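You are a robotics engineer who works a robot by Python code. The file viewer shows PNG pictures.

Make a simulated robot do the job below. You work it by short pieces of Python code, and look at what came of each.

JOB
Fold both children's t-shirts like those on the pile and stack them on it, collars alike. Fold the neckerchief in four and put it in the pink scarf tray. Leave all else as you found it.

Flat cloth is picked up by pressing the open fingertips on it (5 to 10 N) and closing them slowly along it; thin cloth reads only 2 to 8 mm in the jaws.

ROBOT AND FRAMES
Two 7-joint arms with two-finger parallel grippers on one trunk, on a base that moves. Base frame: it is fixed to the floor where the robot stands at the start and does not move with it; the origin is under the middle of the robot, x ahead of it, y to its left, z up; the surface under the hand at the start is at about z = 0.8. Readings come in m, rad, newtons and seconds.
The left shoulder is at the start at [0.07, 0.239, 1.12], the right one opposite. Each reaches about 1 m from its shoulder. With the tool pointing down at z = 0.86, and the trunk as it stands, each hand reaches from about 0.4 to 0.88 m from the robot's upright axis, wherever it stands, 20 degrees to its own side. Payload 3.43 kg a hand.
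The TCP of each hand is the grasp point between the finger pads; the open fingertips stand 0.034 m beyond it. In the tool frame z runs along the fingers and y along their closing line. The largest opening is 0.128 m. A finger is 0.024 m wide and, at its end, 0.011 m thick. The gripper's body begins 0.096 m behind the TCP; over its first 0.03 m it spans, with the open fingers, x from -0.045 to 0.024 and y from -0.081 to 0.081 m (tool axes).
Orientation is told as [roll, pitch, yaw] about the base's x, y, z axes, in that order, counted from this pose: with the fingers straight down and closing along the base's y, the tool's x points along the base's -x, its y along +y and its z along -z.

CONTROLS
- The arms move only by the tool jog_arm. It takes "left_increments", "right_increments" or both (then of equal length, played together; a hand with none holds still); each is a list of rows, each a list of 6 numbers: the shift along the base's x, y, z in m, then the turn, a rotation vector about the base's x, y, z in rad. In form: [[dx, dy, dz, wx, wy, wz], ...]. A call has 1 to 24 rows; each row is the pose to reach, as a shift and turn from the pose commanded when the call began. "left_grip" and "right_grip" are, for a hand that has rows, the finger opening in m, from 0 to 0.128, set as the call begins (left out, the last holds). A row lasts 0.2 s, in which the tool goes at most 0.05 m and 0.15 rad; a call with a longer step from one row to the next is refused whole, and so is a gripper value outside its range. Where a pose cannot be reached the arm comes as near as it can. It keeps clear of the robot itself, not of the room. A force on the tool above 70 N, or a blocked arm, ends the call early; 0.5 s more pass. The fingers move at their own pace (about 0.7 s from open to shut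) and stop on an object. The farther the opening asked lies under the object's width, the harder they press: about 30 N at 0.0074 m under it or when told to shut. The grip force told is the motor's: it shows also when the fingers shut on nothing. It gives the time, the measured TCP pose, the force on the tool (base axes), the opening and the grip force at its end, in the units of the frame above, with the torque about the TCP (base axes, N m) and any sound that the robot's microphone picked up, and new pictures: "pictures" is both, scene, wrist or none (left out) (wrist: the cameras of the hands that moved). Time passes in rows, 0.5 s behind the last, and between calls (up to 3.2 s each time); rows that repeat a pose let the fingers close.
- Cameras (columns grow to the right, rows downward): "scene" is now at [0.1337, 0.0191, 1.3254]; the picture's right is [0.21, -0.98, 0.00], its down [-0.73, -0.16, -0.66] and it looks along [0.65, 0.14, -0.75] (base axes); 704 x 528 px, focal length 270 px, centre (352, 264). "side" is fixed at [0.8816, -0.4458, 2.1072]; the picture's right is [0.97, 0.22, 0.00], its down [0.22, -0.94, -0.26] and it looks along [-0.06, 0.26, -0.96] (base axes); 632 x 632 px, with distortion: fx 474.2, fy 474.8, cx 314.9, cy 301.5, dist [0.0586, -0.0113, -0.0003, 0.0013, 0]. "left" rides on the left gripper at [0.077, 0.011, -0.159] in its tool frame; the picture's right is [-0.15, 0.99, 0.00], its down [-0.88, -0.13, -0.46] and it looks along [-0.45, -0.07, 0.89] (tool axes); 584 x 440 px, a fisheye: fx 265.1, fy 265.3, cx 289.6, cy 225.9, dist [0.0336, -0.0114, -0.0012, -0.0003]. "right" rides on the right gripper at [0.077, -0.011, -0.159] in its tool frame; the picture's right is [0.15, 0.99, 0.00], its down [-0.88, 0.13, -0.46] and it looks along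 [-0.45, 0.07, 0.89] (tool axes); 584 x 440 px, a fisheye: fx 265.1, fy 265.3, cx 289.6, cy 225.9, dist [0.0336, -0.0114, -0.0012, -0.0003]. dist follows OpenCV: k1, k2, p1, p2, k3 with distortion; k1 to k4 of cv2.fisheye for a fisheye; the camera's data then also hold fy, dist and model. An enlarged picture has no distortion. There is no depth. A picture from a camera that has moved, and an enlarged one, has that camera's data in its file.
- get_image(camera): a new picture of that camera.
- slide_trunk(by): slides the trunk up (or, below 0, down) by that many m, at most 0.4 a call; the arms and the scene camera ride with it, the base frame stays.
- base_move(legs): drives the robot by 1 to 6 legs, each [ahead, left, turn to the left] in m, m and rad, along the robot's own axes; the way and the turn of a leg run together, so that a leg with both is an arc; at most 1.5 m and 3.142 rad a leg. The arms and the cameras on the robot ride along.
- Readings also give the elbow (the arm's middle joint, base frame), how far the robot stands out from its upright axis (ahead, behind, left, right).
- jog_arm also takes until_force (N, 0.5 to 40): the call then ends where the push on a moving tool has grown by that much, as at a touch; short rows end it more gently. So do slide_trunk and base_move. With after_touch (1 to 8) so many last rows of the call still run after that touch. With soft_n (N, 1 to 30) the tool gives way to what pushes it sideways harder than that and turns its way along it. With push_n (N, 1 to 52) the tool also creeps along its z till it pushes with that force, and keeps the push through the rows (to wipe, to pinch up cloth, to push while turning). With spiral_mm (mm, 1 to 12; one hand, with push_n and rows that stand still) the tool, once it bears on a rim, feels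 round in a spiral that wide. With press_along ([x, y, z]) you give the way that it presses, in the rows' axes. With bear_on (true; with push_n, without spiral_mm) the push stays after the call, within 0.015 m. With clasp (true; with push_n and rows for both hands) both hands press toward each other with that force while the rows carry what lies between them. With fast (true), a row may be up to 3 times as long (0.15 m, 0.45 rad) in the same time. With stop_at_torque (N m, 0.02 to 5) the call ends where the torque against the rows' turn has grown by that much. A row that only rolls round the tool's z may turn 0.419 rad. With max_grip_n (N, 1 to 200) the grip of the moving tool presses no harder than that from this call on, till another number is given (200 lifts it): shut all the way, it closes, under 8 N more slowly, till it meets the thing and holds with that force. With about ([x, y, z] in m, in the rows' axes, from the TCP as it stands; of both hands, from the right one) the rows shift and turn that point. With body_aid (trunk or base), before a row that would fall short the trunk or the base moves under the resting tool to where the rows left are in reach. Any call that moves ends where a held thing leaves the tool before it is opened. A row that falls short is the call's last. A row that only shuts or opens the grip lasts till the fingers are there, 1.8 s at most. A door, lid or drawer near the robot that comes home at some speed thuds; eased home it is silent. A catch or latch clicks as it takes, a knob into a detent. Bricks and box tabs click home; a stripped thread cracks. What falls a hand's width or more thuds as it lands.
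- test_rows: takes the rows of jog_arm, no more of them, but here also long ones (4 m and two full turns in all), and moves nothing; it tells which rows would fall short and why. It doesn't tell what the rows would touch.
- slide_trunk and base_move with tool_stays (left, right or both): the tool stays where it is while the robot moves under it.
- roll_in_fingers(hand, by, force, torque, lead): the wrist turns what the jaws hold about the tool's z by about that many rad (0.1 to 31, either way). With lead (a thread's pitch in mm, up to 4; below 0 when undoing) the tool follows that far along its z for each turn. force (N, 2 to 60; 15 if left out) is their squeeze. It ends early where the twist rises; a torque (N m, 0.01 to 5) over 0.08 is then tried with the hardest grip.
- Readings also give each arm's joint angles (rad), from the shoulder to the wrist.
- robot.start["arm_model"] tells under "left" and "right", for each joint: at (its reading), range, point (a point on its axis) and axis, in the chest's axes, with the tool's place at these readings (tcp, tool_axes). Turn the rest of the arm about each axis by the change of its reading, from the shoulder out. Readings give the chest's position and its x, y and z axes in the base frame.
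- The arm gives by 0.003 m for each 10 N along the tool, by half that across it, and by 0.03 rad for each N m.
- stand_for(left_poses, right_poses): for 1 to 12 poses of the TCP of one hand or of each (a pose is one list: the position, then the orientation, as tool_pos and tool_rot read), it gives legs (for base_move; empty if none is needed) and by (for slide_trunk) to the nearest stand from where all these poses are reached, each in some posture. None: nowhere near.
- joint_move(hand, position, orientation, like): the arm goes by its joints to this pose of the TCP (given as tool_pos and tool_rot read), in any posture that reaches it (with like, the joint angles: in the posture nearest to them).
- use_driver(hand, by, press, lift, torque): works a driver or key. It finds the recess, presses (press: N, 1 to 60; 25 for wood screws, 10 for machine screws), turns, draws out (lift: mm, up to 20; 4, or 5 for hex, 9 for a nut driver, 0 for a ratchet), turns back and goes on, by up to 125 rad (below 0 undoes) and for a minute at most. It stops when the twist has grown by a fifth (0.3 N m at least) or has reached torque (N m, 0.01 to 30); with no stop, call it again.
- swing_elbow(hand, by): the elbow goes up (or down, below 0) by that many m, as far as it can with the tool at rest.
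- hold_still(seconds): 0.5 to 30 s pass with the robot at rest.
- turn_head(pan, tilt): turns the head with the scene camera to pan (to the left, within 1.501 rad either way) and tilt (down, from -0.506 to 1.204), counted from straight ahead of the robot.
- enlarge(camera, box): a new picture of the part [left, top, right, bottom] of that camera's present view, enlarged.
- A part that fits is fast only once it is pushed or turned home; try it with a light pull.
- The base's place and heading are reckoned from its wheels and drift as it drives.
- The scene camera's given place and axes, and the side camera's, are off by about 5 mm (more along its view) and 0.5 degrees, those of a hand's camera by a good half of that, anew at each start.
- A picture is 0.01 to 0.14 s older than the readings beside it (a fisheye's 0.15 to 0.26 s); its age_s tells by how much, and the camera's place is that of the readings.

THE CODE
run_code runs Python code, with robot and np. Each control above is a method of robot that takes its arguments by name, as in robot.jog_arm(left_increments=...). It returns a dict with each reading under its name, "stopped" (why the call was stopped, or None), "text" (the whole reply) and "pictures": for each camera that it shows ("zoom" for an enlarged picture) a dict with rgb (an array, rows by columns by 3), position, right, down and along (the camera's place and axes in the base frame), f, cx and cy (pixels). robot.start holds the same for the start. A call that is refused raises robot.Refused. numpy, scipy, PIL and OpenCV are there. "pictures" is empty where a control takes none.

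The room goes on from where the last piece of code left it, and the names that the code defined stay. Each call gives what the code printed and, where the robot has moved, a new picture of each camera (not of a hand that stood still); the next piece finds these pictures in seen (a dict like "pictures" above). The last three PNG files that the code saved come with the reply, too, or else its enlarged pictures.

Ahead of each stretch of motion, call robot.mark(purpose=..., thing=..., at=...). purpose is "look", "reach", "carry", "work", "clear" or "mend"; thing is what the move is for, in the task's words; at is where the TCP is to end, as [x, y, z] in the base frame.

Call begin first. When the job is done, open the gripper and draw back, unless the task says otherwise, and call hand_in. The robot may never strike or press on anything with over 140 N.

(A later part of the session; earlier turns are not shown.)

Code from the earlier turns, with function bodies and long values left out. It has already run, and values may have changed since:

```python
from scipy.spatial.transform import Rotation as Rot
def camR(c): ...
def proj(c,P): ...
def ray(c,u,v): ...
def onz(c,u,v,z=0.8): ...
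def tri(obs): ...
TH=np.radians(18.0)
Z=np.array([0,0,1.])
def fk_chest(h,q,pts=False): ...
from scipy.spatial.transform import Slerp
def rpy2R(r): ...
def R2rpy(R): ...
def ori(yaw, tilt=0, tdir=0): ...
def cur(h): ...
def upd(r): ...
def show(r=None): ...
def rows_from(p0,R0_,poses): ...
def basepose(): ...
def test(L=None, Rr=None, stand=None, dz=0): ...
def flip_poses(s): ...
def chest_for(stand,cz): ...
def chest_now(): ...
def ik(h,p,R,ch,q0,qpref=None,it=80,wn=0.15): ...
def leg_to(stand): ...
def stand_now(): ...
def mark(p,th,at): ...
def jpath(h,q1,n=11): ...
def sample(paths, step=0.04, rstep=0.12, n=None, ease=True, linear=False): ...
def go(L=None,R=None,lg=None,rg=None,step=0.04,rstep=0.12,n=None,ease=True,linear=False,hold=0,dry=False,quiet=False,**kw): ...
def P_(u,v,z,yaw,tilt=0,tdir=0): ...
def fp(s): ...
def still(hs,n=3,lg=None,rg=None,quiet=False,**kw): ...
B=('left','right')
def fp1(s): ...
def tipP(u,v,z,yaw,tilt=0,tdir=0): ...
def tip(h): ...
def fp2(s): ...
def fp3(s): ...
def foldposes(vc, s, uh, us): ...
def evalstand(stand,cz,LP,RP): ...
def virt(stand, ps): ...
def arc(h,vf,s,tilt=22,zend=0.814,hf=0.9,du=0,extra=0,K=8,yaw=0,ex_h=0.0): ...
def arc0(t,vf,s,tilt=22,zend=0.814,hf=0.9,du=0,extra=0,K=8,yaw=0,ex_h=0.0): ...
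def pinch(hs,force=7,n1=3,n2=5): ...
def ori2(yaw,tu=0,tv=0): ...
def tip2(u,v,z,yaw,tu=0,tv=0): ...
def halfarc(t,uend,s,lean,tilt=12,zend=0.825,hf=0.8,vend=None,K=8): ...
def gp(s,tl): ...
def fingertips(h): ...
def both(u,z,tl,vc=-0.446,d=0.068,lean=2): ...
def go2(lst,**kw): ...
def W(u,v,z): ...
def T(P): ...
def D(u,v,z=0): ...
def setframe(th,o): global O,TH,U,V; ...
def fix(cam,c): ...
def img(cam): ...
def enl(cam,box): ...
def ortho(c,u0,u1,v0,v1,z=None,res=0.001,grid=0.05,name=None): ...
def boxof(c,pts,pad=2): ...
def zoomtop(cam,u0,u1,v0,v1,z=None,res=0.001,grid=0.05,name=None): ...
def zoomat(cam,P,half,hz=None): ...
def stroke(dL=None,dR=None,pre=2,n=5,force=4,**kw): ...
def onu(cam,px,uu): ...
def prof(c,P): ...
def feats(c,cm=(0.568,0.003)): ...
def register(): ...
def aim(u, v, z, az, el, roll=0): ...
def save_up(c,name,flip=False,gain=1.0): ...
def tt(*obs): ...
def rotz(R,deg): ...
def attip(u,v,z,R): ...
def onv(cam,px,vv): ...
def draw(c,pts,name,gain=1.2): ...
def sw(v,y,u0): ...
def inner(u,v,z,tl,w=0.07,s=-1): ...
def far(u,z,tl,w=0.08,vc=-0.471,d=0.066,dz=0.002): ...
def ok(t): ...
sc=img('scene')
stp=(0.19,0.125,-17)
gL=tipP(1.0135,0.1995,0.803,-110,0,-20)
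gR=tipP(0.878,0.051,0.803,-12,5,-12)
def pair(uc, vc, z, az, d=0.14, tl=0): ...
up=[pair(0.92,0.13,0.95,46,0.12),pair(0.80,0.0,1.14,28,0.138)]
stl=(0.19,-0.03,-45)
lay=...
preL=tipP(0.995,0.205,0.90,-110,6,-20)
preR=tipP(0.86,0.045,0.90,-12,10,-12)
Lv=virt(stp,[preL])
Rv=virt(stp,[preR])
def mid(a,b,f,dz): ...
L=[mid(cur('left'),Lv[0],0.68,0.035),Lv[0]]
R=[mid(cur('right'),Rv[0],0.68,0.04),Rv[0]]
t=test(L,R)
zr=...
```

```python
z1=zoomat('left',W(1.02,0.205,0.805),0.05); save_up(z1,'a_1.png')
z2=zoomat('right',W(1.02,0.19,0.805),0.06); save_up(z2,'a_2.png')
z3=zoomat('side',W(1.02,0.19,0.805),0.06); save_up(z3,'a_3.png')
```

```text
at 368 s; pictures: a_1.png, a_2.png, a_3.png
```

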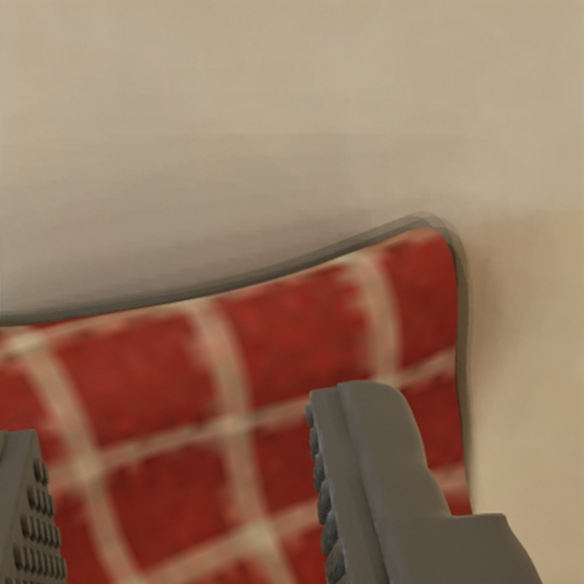

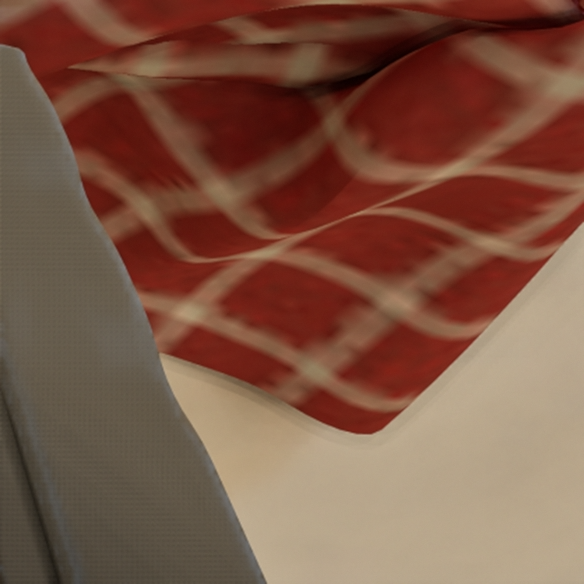

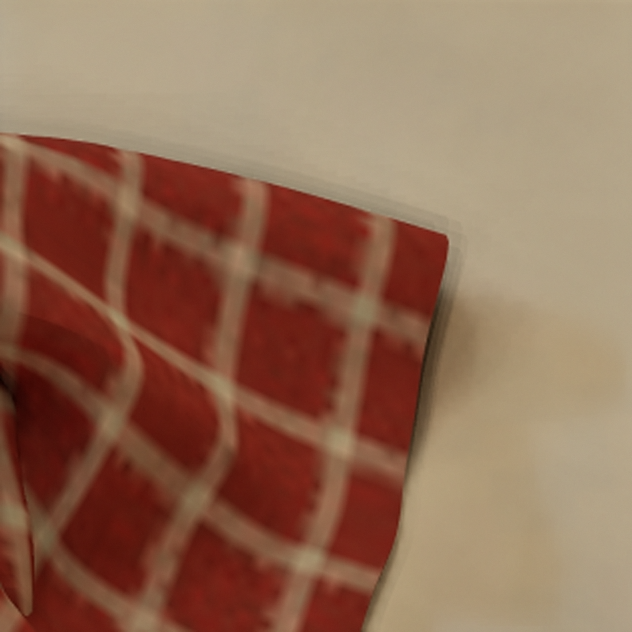

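```python
z4=zoomat('left',W(0.94,0.22,0.81),0.09); save_up(z4,'a_4.png')
z5=zoomat('right',W(0.92,0.18,0.81),0.10); save_up(z5,'a_5.png')
z6=zoomat('scene',W(0.93,0.19,0.81),0.10); save_up(z6,'a_6.png')
```

```text
at 368 s; pictures: a_4.png, a_5.png, a_6.png
```

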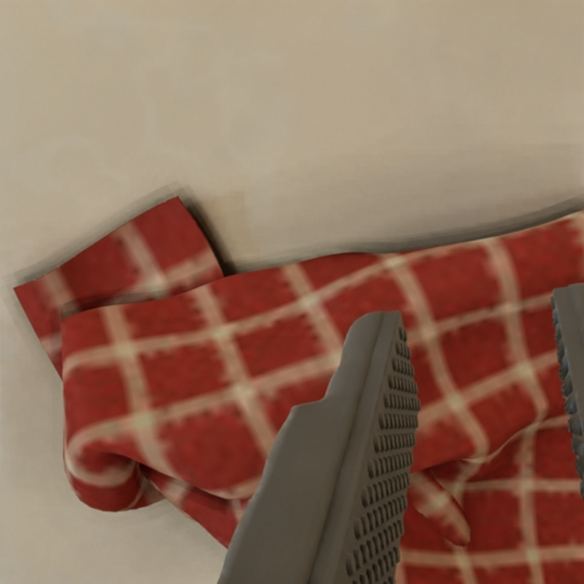

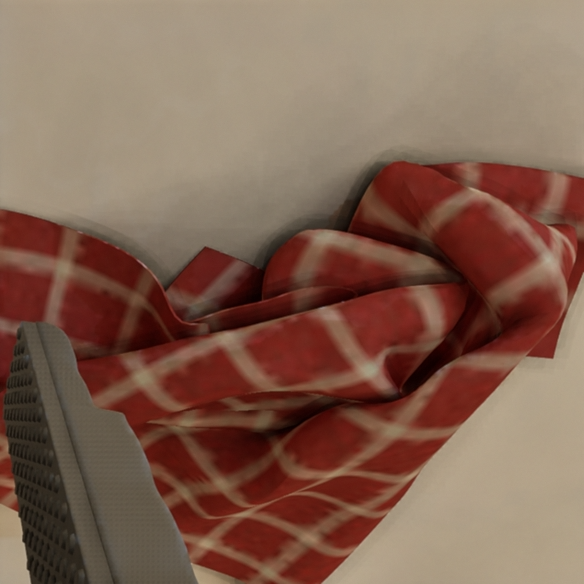

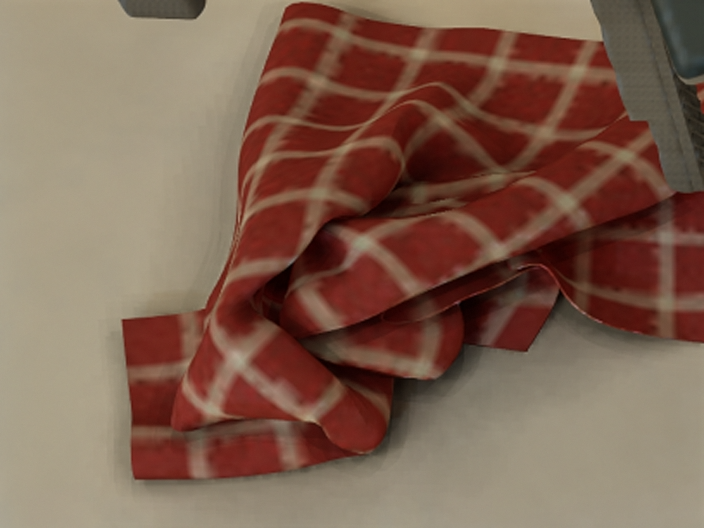

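```python
print('10x1',tt((z1,385,383),(z2,315,372)))
print('10x2',tt((z1,235,425),(z2,400,302)))
print('10x3',tt((z1,92,468),(z2,487,245)))
print('9x2',tt((z1,262,540),(z2,268,252)))
print('9x1',T(onz(z2,188,313,0.803)).round(4))
print('tip',tt((z1,440,232),(z2,372,433)))
print('B',T(onz(zr,*proj(zr,W(0.859,0.032,0.803)),0.801)).round(4))
```

```text
10x1 (array([1.0286, 0.1919, 0.8179]), array([0.0009, 0.0009]))
10x2 (array([1.002 , 0.2012, 0.8252]), array([0.0012, 0.0012]))
10x3 (array([0.9783, 0.2094, 0.8344]), array([0.0007, 0.0007]))
9x2 (array([0.9958, 0.1765, 0.8173]), array([0.0017, 0.0017]))
9x1 [1.0249 0.1693 0.803 ]
tip (array([1.0491, 0.2094, 0.8153]), array([0.0005, 0.0005]))
B [0.8598 0.0317 0.801 ]
at 368 s; pictures: none, as the robot has not moved
```

```python
L=[tipP(1.017,0.213,0.85,-109.5,1,-20),tipP(1.0186,0.210,0.826,-109.5),tipP(1.015,0.199,0.805,-109.5)]
R=[tipP(0.882,0.059,0.85,-11,7,-11),tipP(0.889,0.0585,0.826,-11,5,-11),tipP(0.8895,0.0585,0.805,-11,5,-11)]
t=test(L,R); print(t)
if ok(t):
    mark('reach','neckerchief, two corners',L[-1][0])
    go(L,R,step=0.02)
    print(tip('left'),tip('right'))
    z1=zoomat('left',W(1.015,0.20,0.805),0.055); save_up(z1,'a_1.png')
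    z2=zoomat('right',W(0.885,0.055,0.805),0.055); save_up(z2,'a_2.png')
    z3=zoomat('scene',W(0.96,0.15,0.81),0.14); save_up(z3,'a_3.png')
```

```text
every row is in reach
left uvz [1.0149 0.2005 0.8376] F [ 0.3 -0.1 -0.3] w 0.0317 gf 0.0 q [ 1.17  0.32 -1.51  0.55  1.42 -1.2  -1.38] elb [0.72 0.33 1.2 ]
right uvz [0.8865 0.0578 0.8378] F [ 0.2 -1.1 -0.4] w 0.0319 gf 0.0 q [ 1.09 -0.24 -1.45  0.59  1.04 -1.24  0.8 ] elb [ 0.57 -0.09  1.18]
t 370.8 stopped None
[1.015  0.2003 0.8036] [0.8896 0.0574 0.8039]
at 371 s; pictures: scene, right, left, side, a_1.png, a_2.png, a_3.png
```

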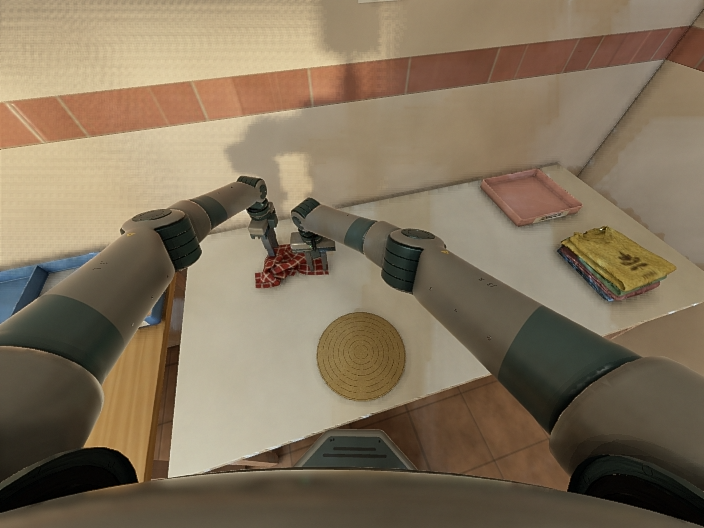

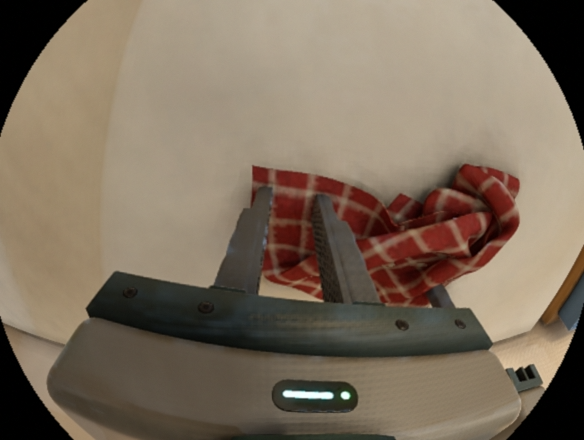

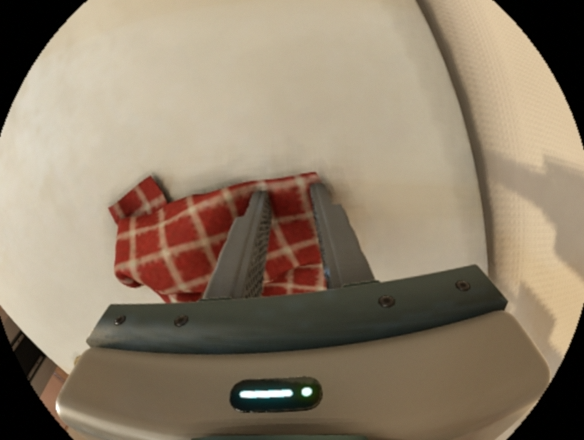

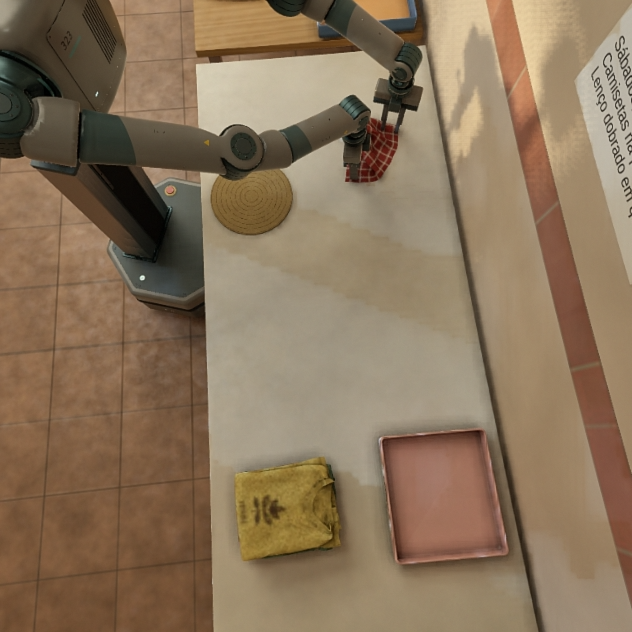

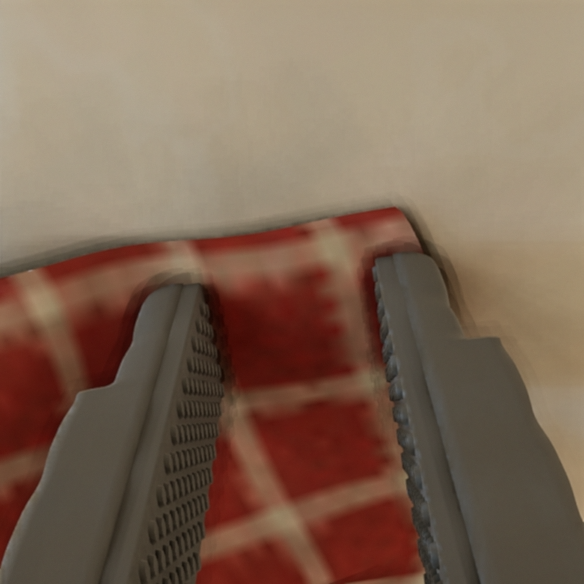

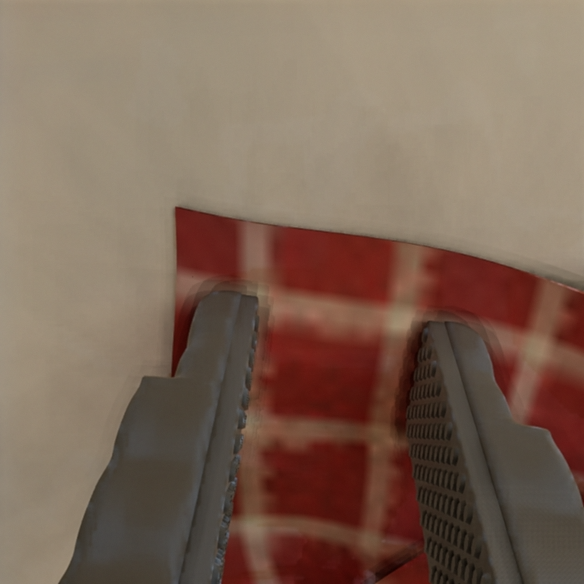

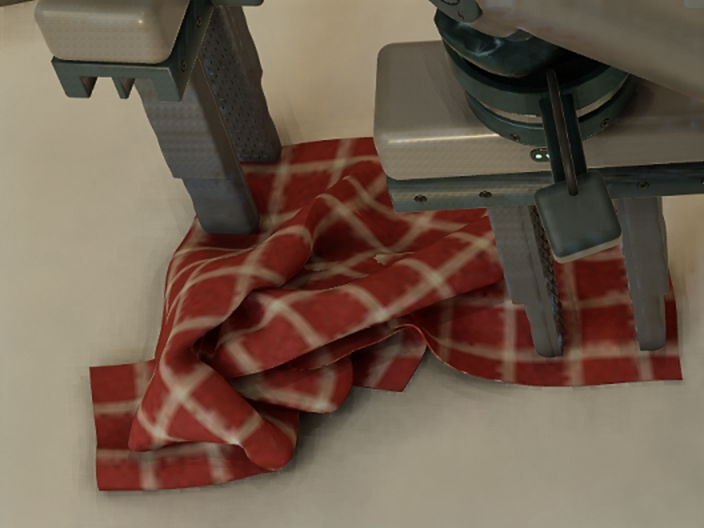

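```python
mark('work','neckerchief, pinch two corners',cur('left')[0])
pinch(B,7)
print(tip('left'),tip('right'))
z1=zoomat('left',W(1.015,0.20,0.805),0.055); save_up(z1,'a_1.png')
z2=zoomat('right',W(0.885,0.055,0.805),0.055); save_up(z2,'a_2.png')
```

```text
pressed [(0.8351, 8.4), (0.8362, 7.7)]
left uvz [1.0142 0.1971 0.835 ] F [ 0.1 -0.3  6.5] w 0.002 gf 28.0 q [ 1.17  0.29 -1.5   0.5   1.42 -1.2  -1.41] elb [0.72 0.32 1.2 ]
right uvz [0.8875 0.0593 0.8368] F [ 0.6 -1.2  8.1] w 0.0014 gf 29.7 q [ 1.09 -0.27 -1.44  0.53  1.05 -1.23  0.76] elb [ 0.57 -0.08  1.18]
t 374.4 stopped None
[1.0143 0.1972 0.801 ] [0.8904 0.0589 0.8029]
at 374 s; pictures: scene, right, left, side, a_1.png, a_2.png
```

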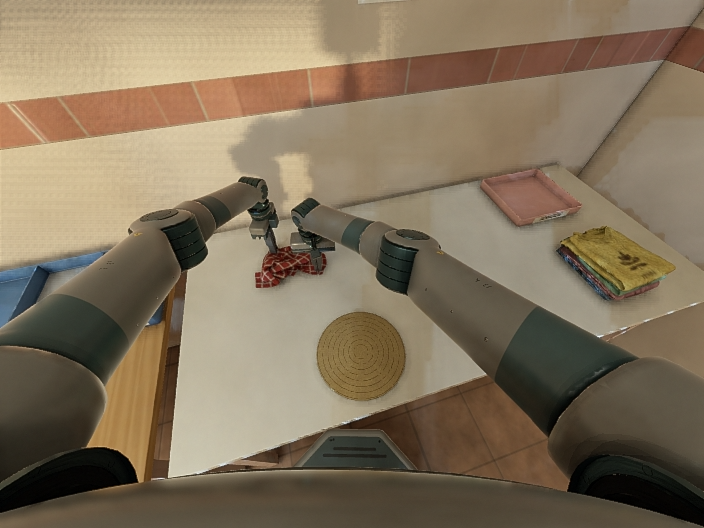

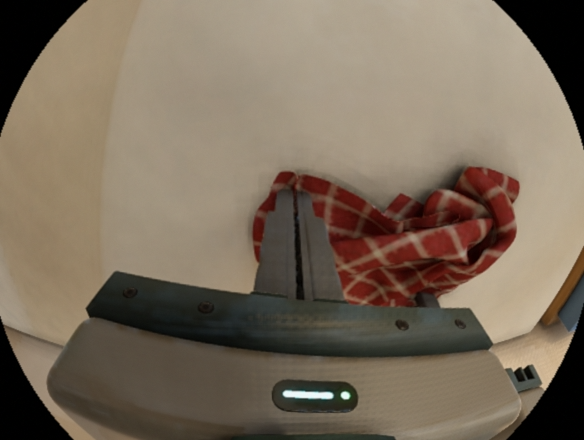

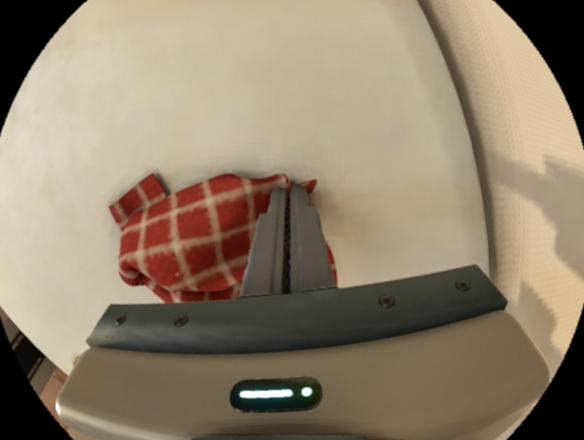

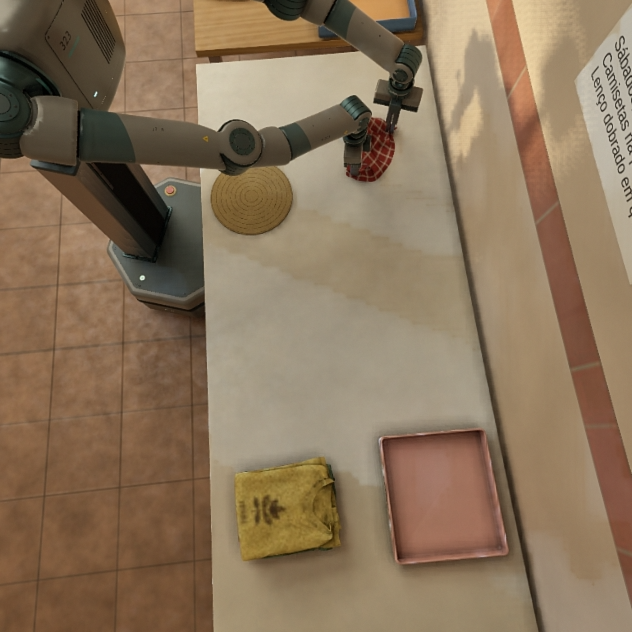

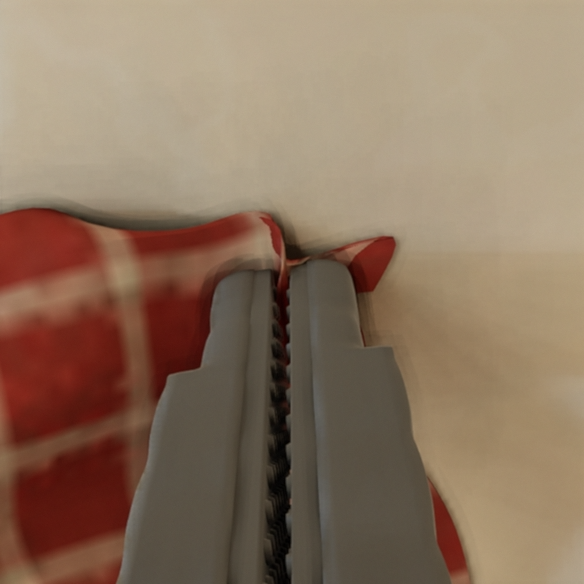

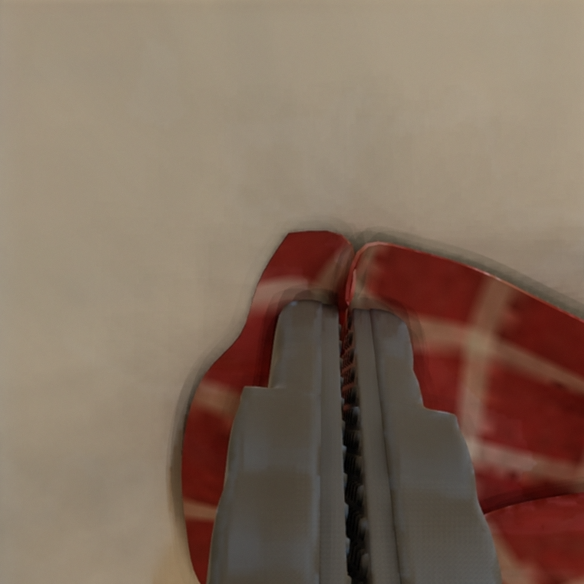

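```python
def pl(p,yaw,tl=0,td=0): return tipP(*p,yaw,tl,td)
a=(tipP(1.014,0.199,0.83,-112),tipP(0.887,0.058,0.83,-4,4,-11))
up=[a,pair(0.925,0.115,0.95,47,0.116),pair(0.88,0.085,1.06,41,0.126),pair(0.80,0.02,1.14,30,0.128)]
t=test([x[0] for x in up],[x[1] for x in up]); print(t)
if ok(t):
    mark('work','neckerchief, lift and spread',up[-1][0][0])
    go2(up,step=0.035,rstep=0.13)
    print(tip('left'),tip('right'))
    z3=zoomat('scene',W(0.80,0.02,1.0),0.2,0.18); save_up(z3,'a_3.png')
    z2=zoomat('side',W(0.80,0.02,1.0),0.2,0.18); save_up(z2,'a_2.png')
```

```text
every row is in reach
left uvz [0.9115 0.0866 1.1725] F [ 0.5 -0.5 -0.4] w 0.002 gf 28.3 q [ 1.59  0.47 -1.45  1.36  1.56 -1.69 -1.44] elb [0.75 0.38 1.37]
right uvz [ 0.6857 -0.0458  1.1737] F [-0.9  0.7 -0.1] w 0.0014 gf 30.1 q [ 1.54  0.36 -1.39  1.92  1.59 -1.74  0.75] elb [ 0.55 -0.35  1.35]
t 379.0 stopped None
[0.9115 0.0866 1.1385] [ 0.6859 -0.0457  1.1397]
at 380 s; pictures: scene, right, left, side, a_3.png, a_2.png
```

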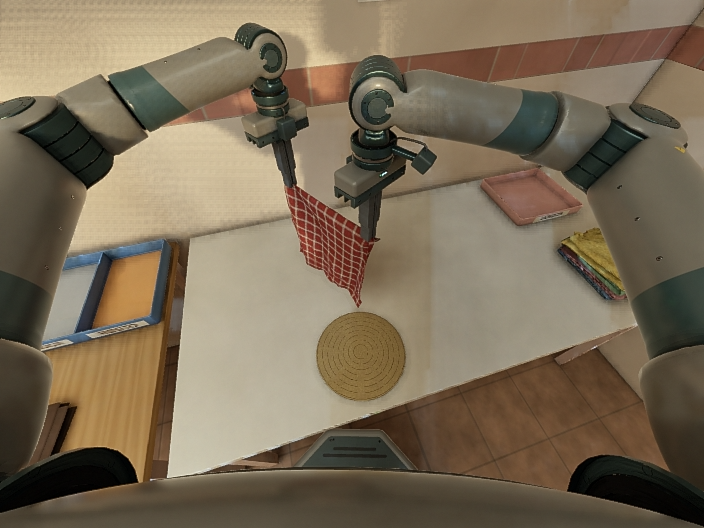

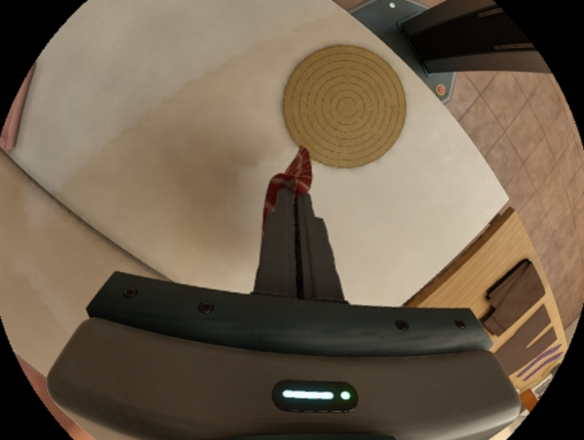

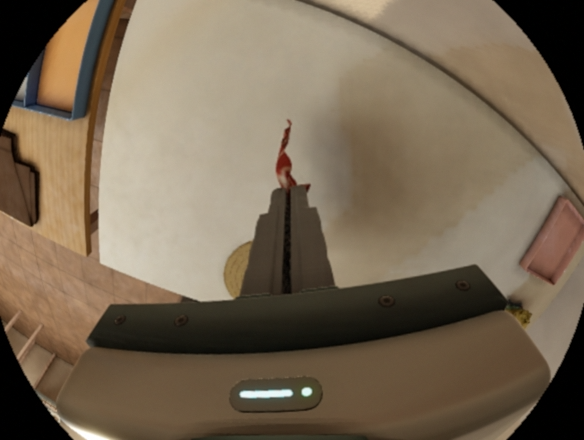

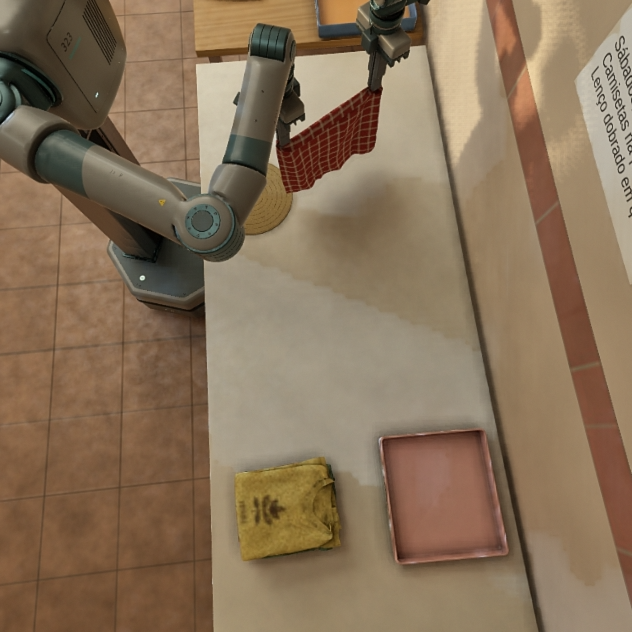

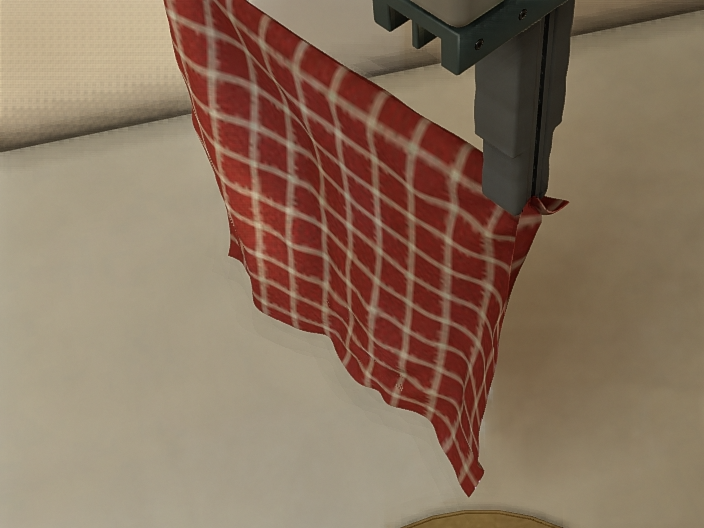

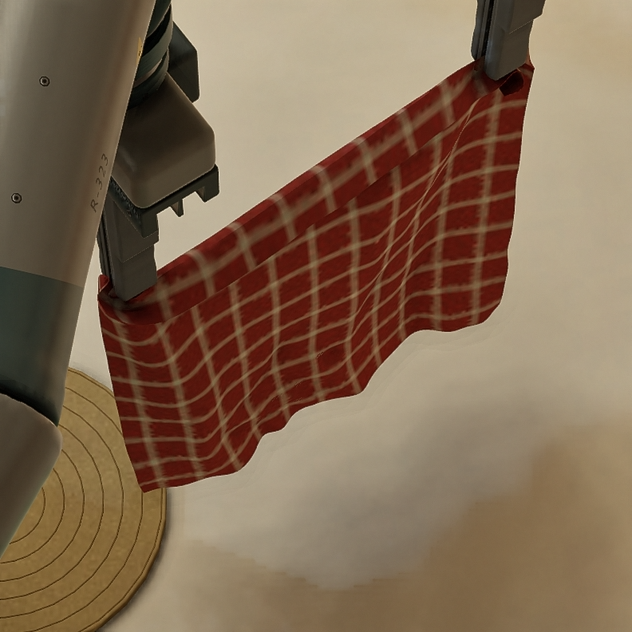

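```python
print(tt((z3,471,496),(z2,143,491)),tt((z3,484,470),(z2,143,491)),tt((z3,229,255),(z2,503,300)),tt((z3,255,307),(z2,440,331)))
stl=(0.19,-0.03,-45)
b,hd=basepose(); s,hs=W(stl[0],stl[1],0),TH+np.radians(stl[2]); M=Rot.from_euler('z',hs-hd).as_matrix()
print([T(M@(cur(h)[0]-b)+s).round(3) for h in B], np.degrees(hs-hd), leg_to(stl))
```

```text
(array([ 0.6775, -0.0217,  0.8512]), array([0.0002, 0.0002])) (array([ 0.6797, -0.033 ,  0.8753]), array([0.0021, 0.0021])) (array([0.9478, 0.1058, 0.8481]), array([0.0058, 0.0058])) (array([0.9016, 0.0948, 0.8322]), array([0.0055, 0.0055]))
[array([ 0.801, -0.416,  1.172]), array([ 0.539, -0.423,  1.174])] -28.710632599422475 [0.08281470234982424, -0.14035787406112873, -0.5010950691903404]
at 380 s; pictures: none, as the robot has not moved
```

```python
mark('carry','neckerchief, to the free part of the table',W(0.74,-0.45,1.13))
r=upd(robot.base_move(legs=[leg_to(stl)])); show(r)
register()
print(tip('left'),tip('right'))
UC=0.61; DD=0.1305
lay=[pair(UC+0.01,-0.455,1.115,0,DD),pair(UC,-0.452,1.092,0,DD),pair(UC,-0.425,1.066,0,DD),pair(UC,-0.33,0.995,0,DD),pair(UC,-0.215,0.905,0,DD)]
t=test([x[0] for x in lay],[x[1] for x in lay]); print(t)
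```

```text
left uvz [ 0.7968 -0.4215  1.1714] F [-0.5  0.  -0.2] w 0.002 gf 28.3 q [ 1.58  0.47 -1.45  1.37  1.56 -1.69 -1.44] elb [ 0.8  -0.08  1.37]
right uvz [ 0.5363 -0.4272  1.1725] F [-0.7  0.  -0.1] w 0.0014 gf 30.0 q [ 1.54  0.36 -1.39  1.92  1.59 -1.74  0.75] elb [ 0.27 -0.63  1.35]
t 382.1 stopped None
fit (array([ 0.4131, -0.0045]), 52, array([0.5693, 0.0024]), 56) dTH -3.64 O [0.0186 0.0196 0.    ] stand (np.float64(0.1792), np.float64(-0.0378), np.float64(-45.35))
[ 0.793  -0.4231  1.1374] [ 0.5325 -0.4281  1.1385]
every row is in reach
at 384 s; pictures: scene, right, left, side
```

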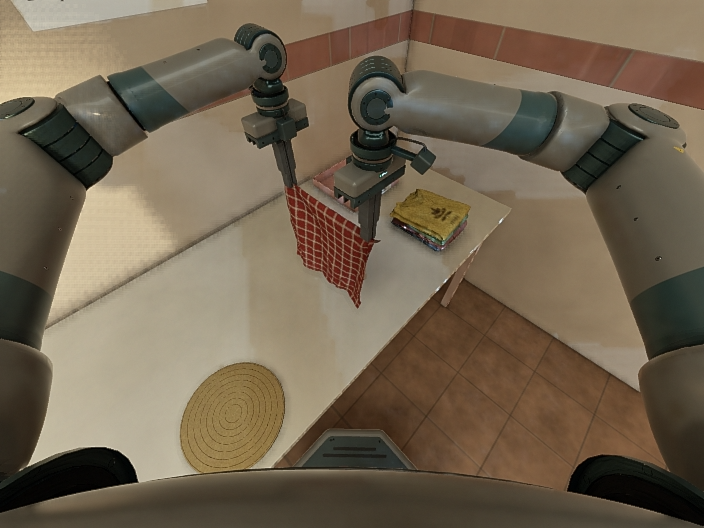

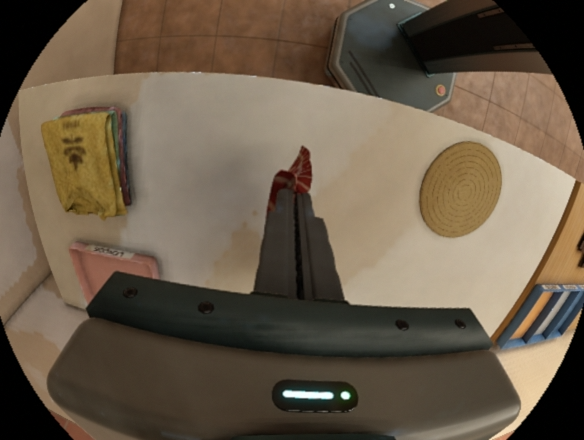

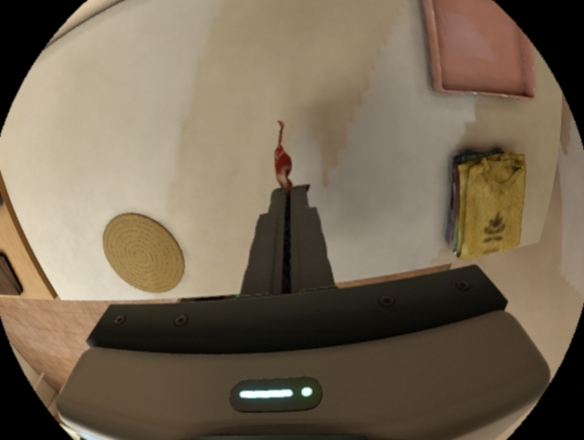

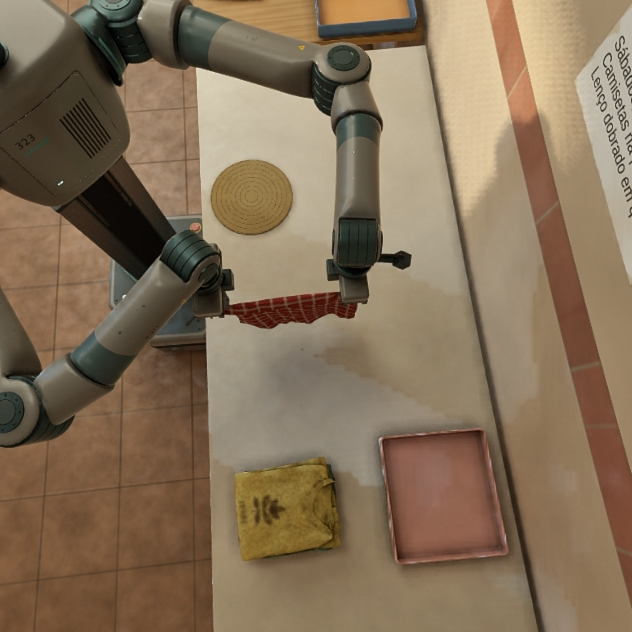

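```python
lay=[pair(UC+0.012,-0.462,1.118,0,DD),pair(UC,-0.462,1.098,0,DD),pair(UC,-0.432,1.074,0,DD),pair(UC,-0.385,1.048,0,DD),pair(UC,-0.31,0.99,0,DD),pair(UC,-0.212,0.902,0,DD)]
t=test([x[0] for x in lay],[x[1] for x in lay]); print(t)
if ok(t):
    mark('work','neckerchief, lay the first half flat',lay[-1][0][0])
    go2(lay,step=0.028)
    print(tip('left'),tip('right'))
    zs=zoomtop('scene',0.40,0.82,-0.52,-0.12,0.801,0.0005,name='a_1.png')
    zq=zoomtop('side',0.40,0.82,-0.52,-0.12,0.801,0.0005,name='a_2.png')
```

```text
every row is in reach
left uvz [ 0.7419 -0.2127  0.9346] F [-0.3 -0.5  0. ] w 0.002 gf 28.0 q [ 1.2   0.89 -1.61  1.96  1.22 -1.36 -1.23] elb [0.82 0.11 1.25]
right uvz [ 0.4809 -0.2112  0.936 ] F [ 0.3 -0.5 -0.1] w 0.0014 gf 29.7 q [ 1.12  0.05 -1.73  2.05  1.09 -1.63  1.23] elb [ 0.34 -0.52  1.17]
t 389.7 stopped None
[ 0.7419 -0.2127  0.9006] [ 0.4809 -0.2112  0.902 ]
at 390 s; pictures: scene, right, left, side, a_1.png, a_2.png
```

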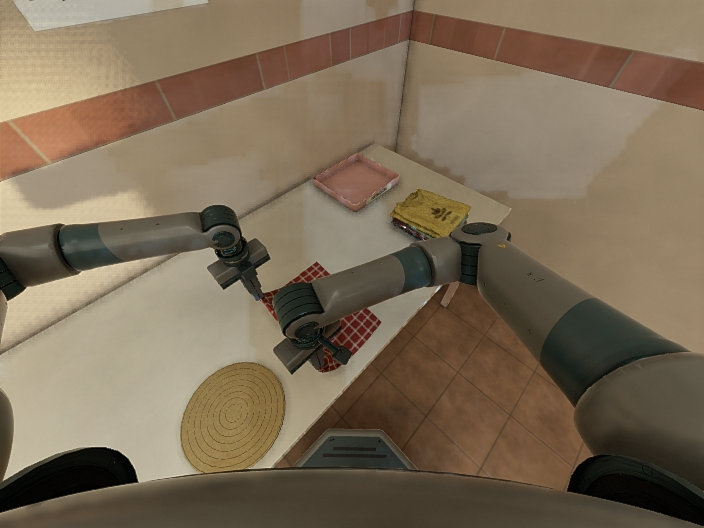

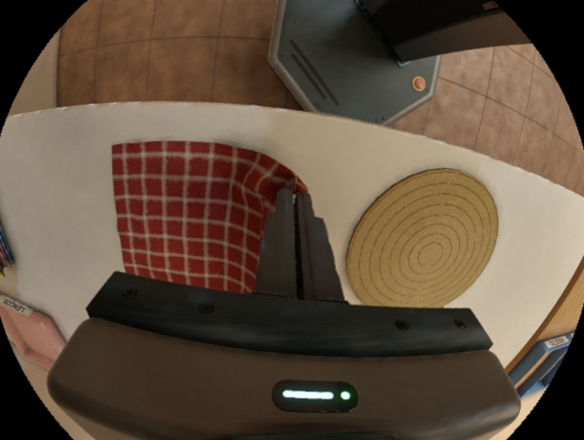

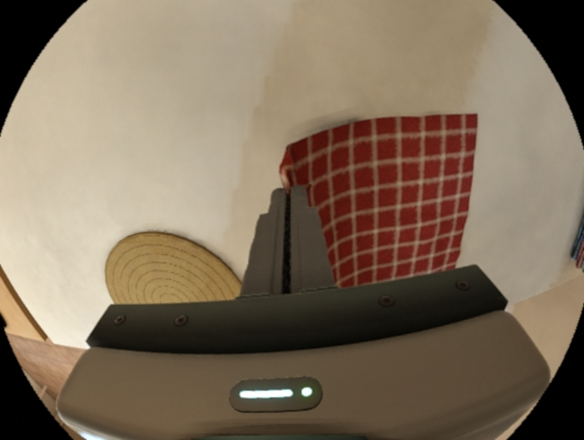

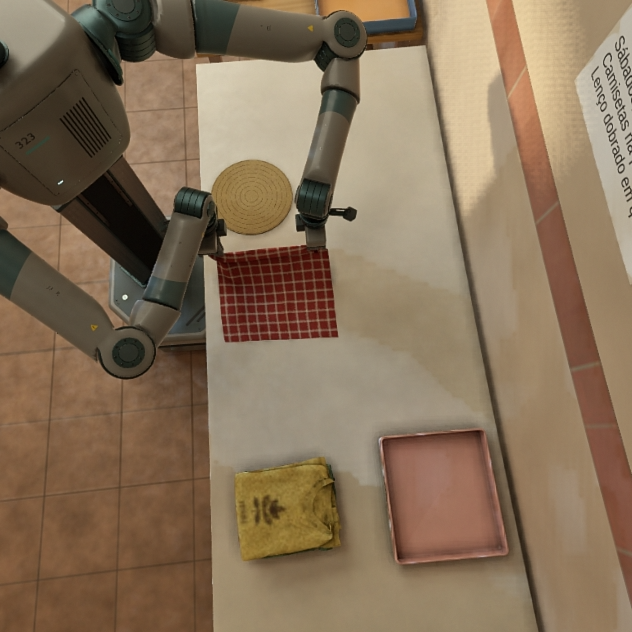

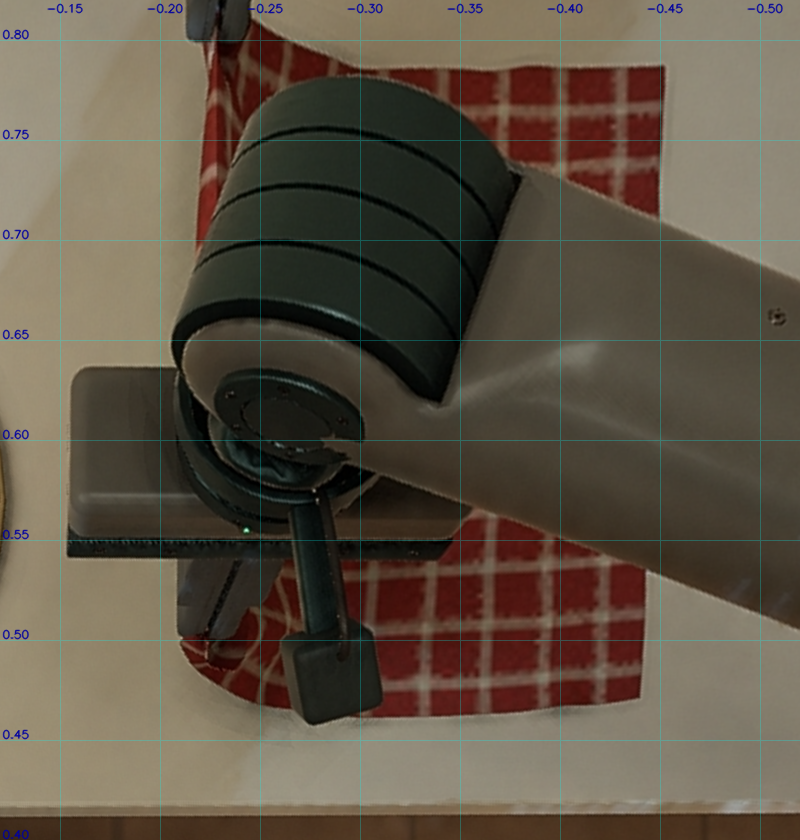

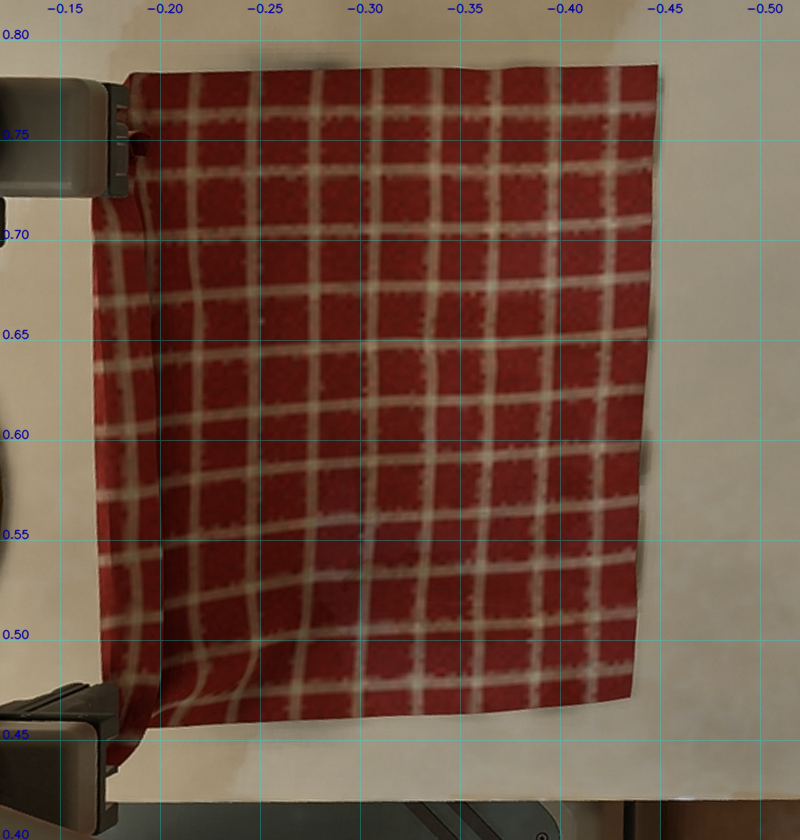

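```python
rev=[pair(0.614,-0.25,0.916,-1,DD),pair(0.617,-0.29,0.918,-2,DD),pair(0.619,-0.345,0.902,-3,DD),pair(0.620,-0.385,0.868,-3.5,DD,-4),pair(0.621,-0.400,0.842,-3.7,DD,-8)]
t=test([x[0] for x in rev],[x[1] for x in rev]); print(t)
if ok(t):
    mark('work','neckerchief, first fold',rev[-1][0][0])
    go2(rev,step=0.025)
    print(tip('left'),tip('right'))
    zs=zoomtop('scene',0.40,0.82,-0.52,-0.22,0.803,0.0005,name='a_1.png')
    zq=zoomtop('side',0.40,0.82,-0.52,-0.22,0.803,0.0005,name='a_2.png')
    zr=zoomat('right',W(0.52,-0.39,0.82),0.09); save_up(zr,'a_3.png')
```

```text
every row is in reach
left uvz [ 0.7517 -0.4003  0.8778] F [-0.6 -0.3  0.2] w 0.002 gf 27.9 q [ 1.16  0.51 -1.57  1.44  1.21 -1.19 -1.43] elb [ 0.78 -0.04  1.21]
right uvz [ 0.4879 -0.3886  0.8768] F [ 0.8 -0.1 -0.1] w 0.0014 gf 30.3 q [ 1.15  0.31 -1.78  1.9   0.99 -1.52  0.97] elb [ 0.26 -0.59  1.18]
t 392.4 stopped None
[ 0.7515 -0.4051  0.8441] [ 0.4876 -0.3935  0.8431]
at 392 s; pictures: scene, right, left, side, a_1.png, a_2.png, a_3.png
```

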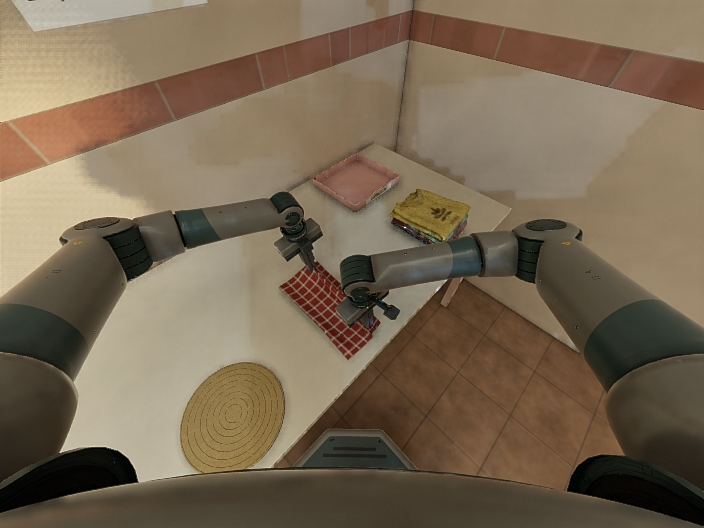

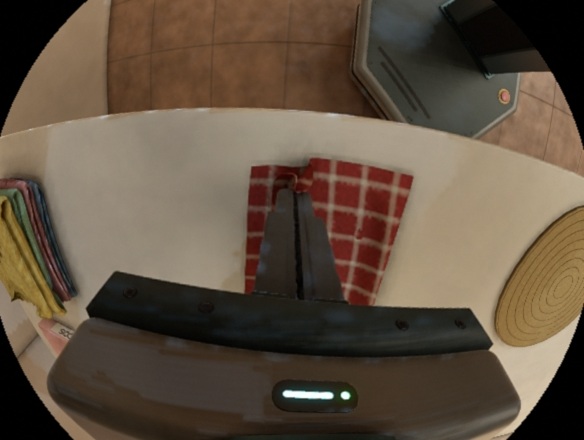

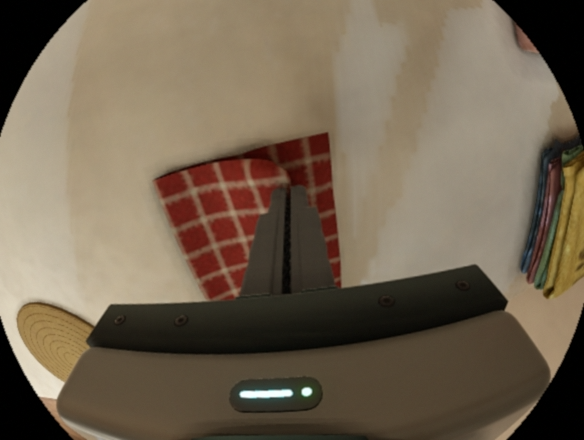

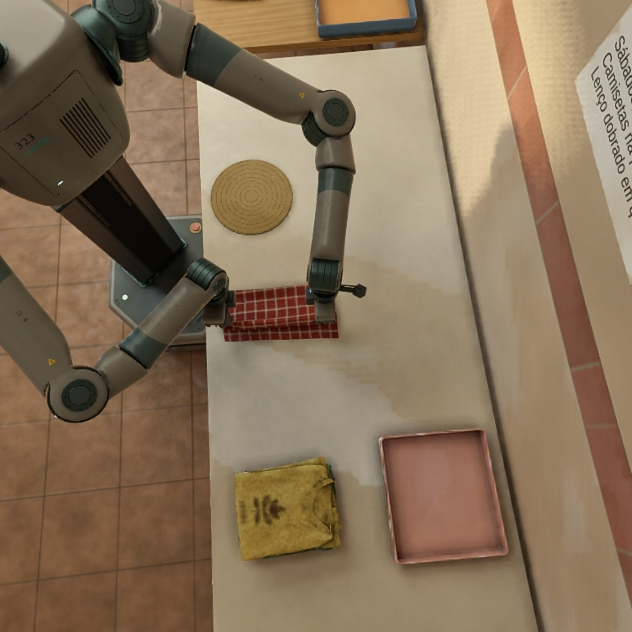

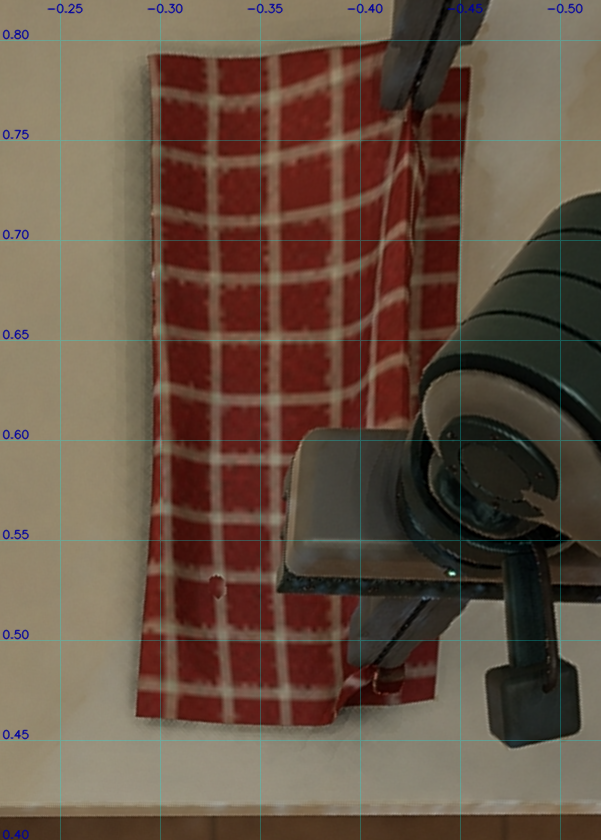

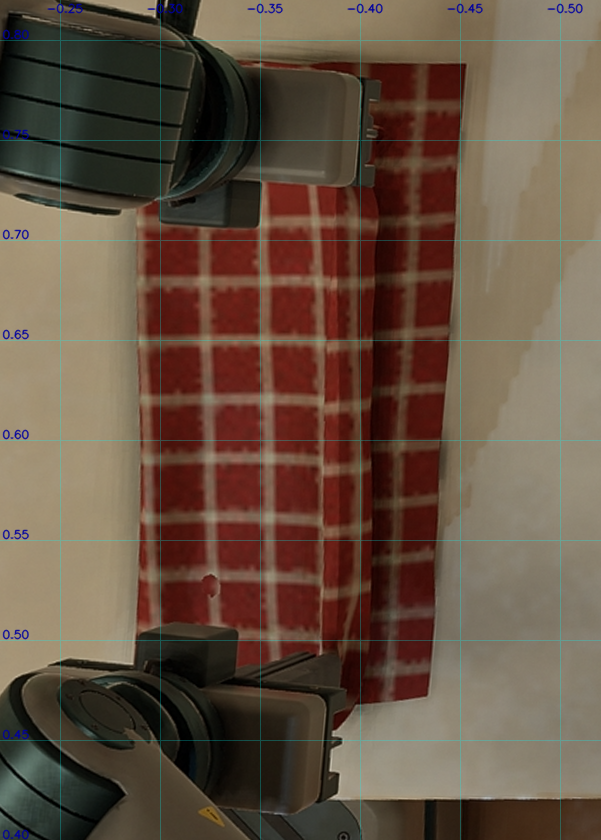

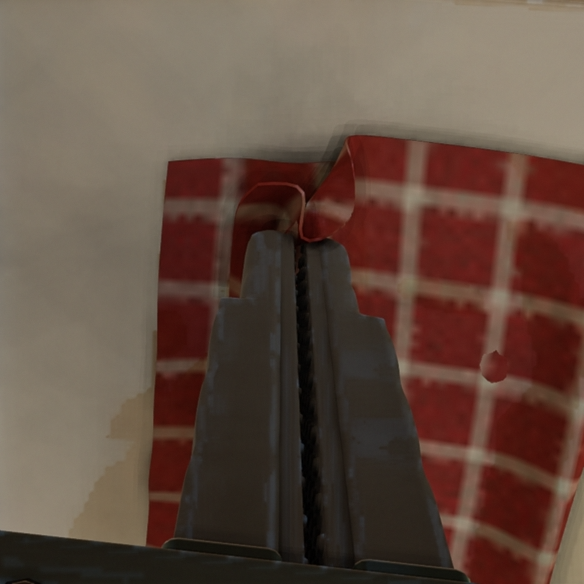

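```python
rev=[pair(0.621,-0.409,0.843,-3.2,DD,-20),pair(0.621,-0.415,0.836,-2.8,DD,-32)]
t=test([x[0] for x in rev],[x[1] for x in rev]); print(t)
if ok(t):
    go2(rev,step=0.02,rstep=0.11)
    print(tip('left'),tip('right'))
    zs=zoomtop('scene',0.40,0.82,-0.52,-0.22,0.803,0.0005,name='a_1.png')
    zq=zoomtop('side',0.40,0.82,-0.52,-0.22,0.803,0.0005,name='a_2.png')
    zr=zoomat('right',W(0.52,-0.41,0.82),0.07); save_up(zr,'a_3.png')
```

```text
every row is in reach
left uvz [ 0.7514 -0.4041  0.8659] F [0.1 0.6 0.4] w 0.0018 gf 28.2 q [ 0.99  0.68 -1.47  1.59  1.01 -0.76 -1.4 ] elb [0.78 0.05 1.17]
right uvz [ 0.4951 -0.3891  0.8634] F [-0.1  0.5  0.1] w 0.0014 gf 30.5 q [ 1.14  0.1  -1.95  1.82  0.8  -1.82  1.14] elb [ 0.32 -0.53  1.17]
t 394.0 stopped None
[ 0.7503 -0.422   0.8371] [ 0.4941 -0.4072  0.8346]
at 394 s; pictures: scene, right, left, side, a_1.png, a_2.png, a_3.png
```

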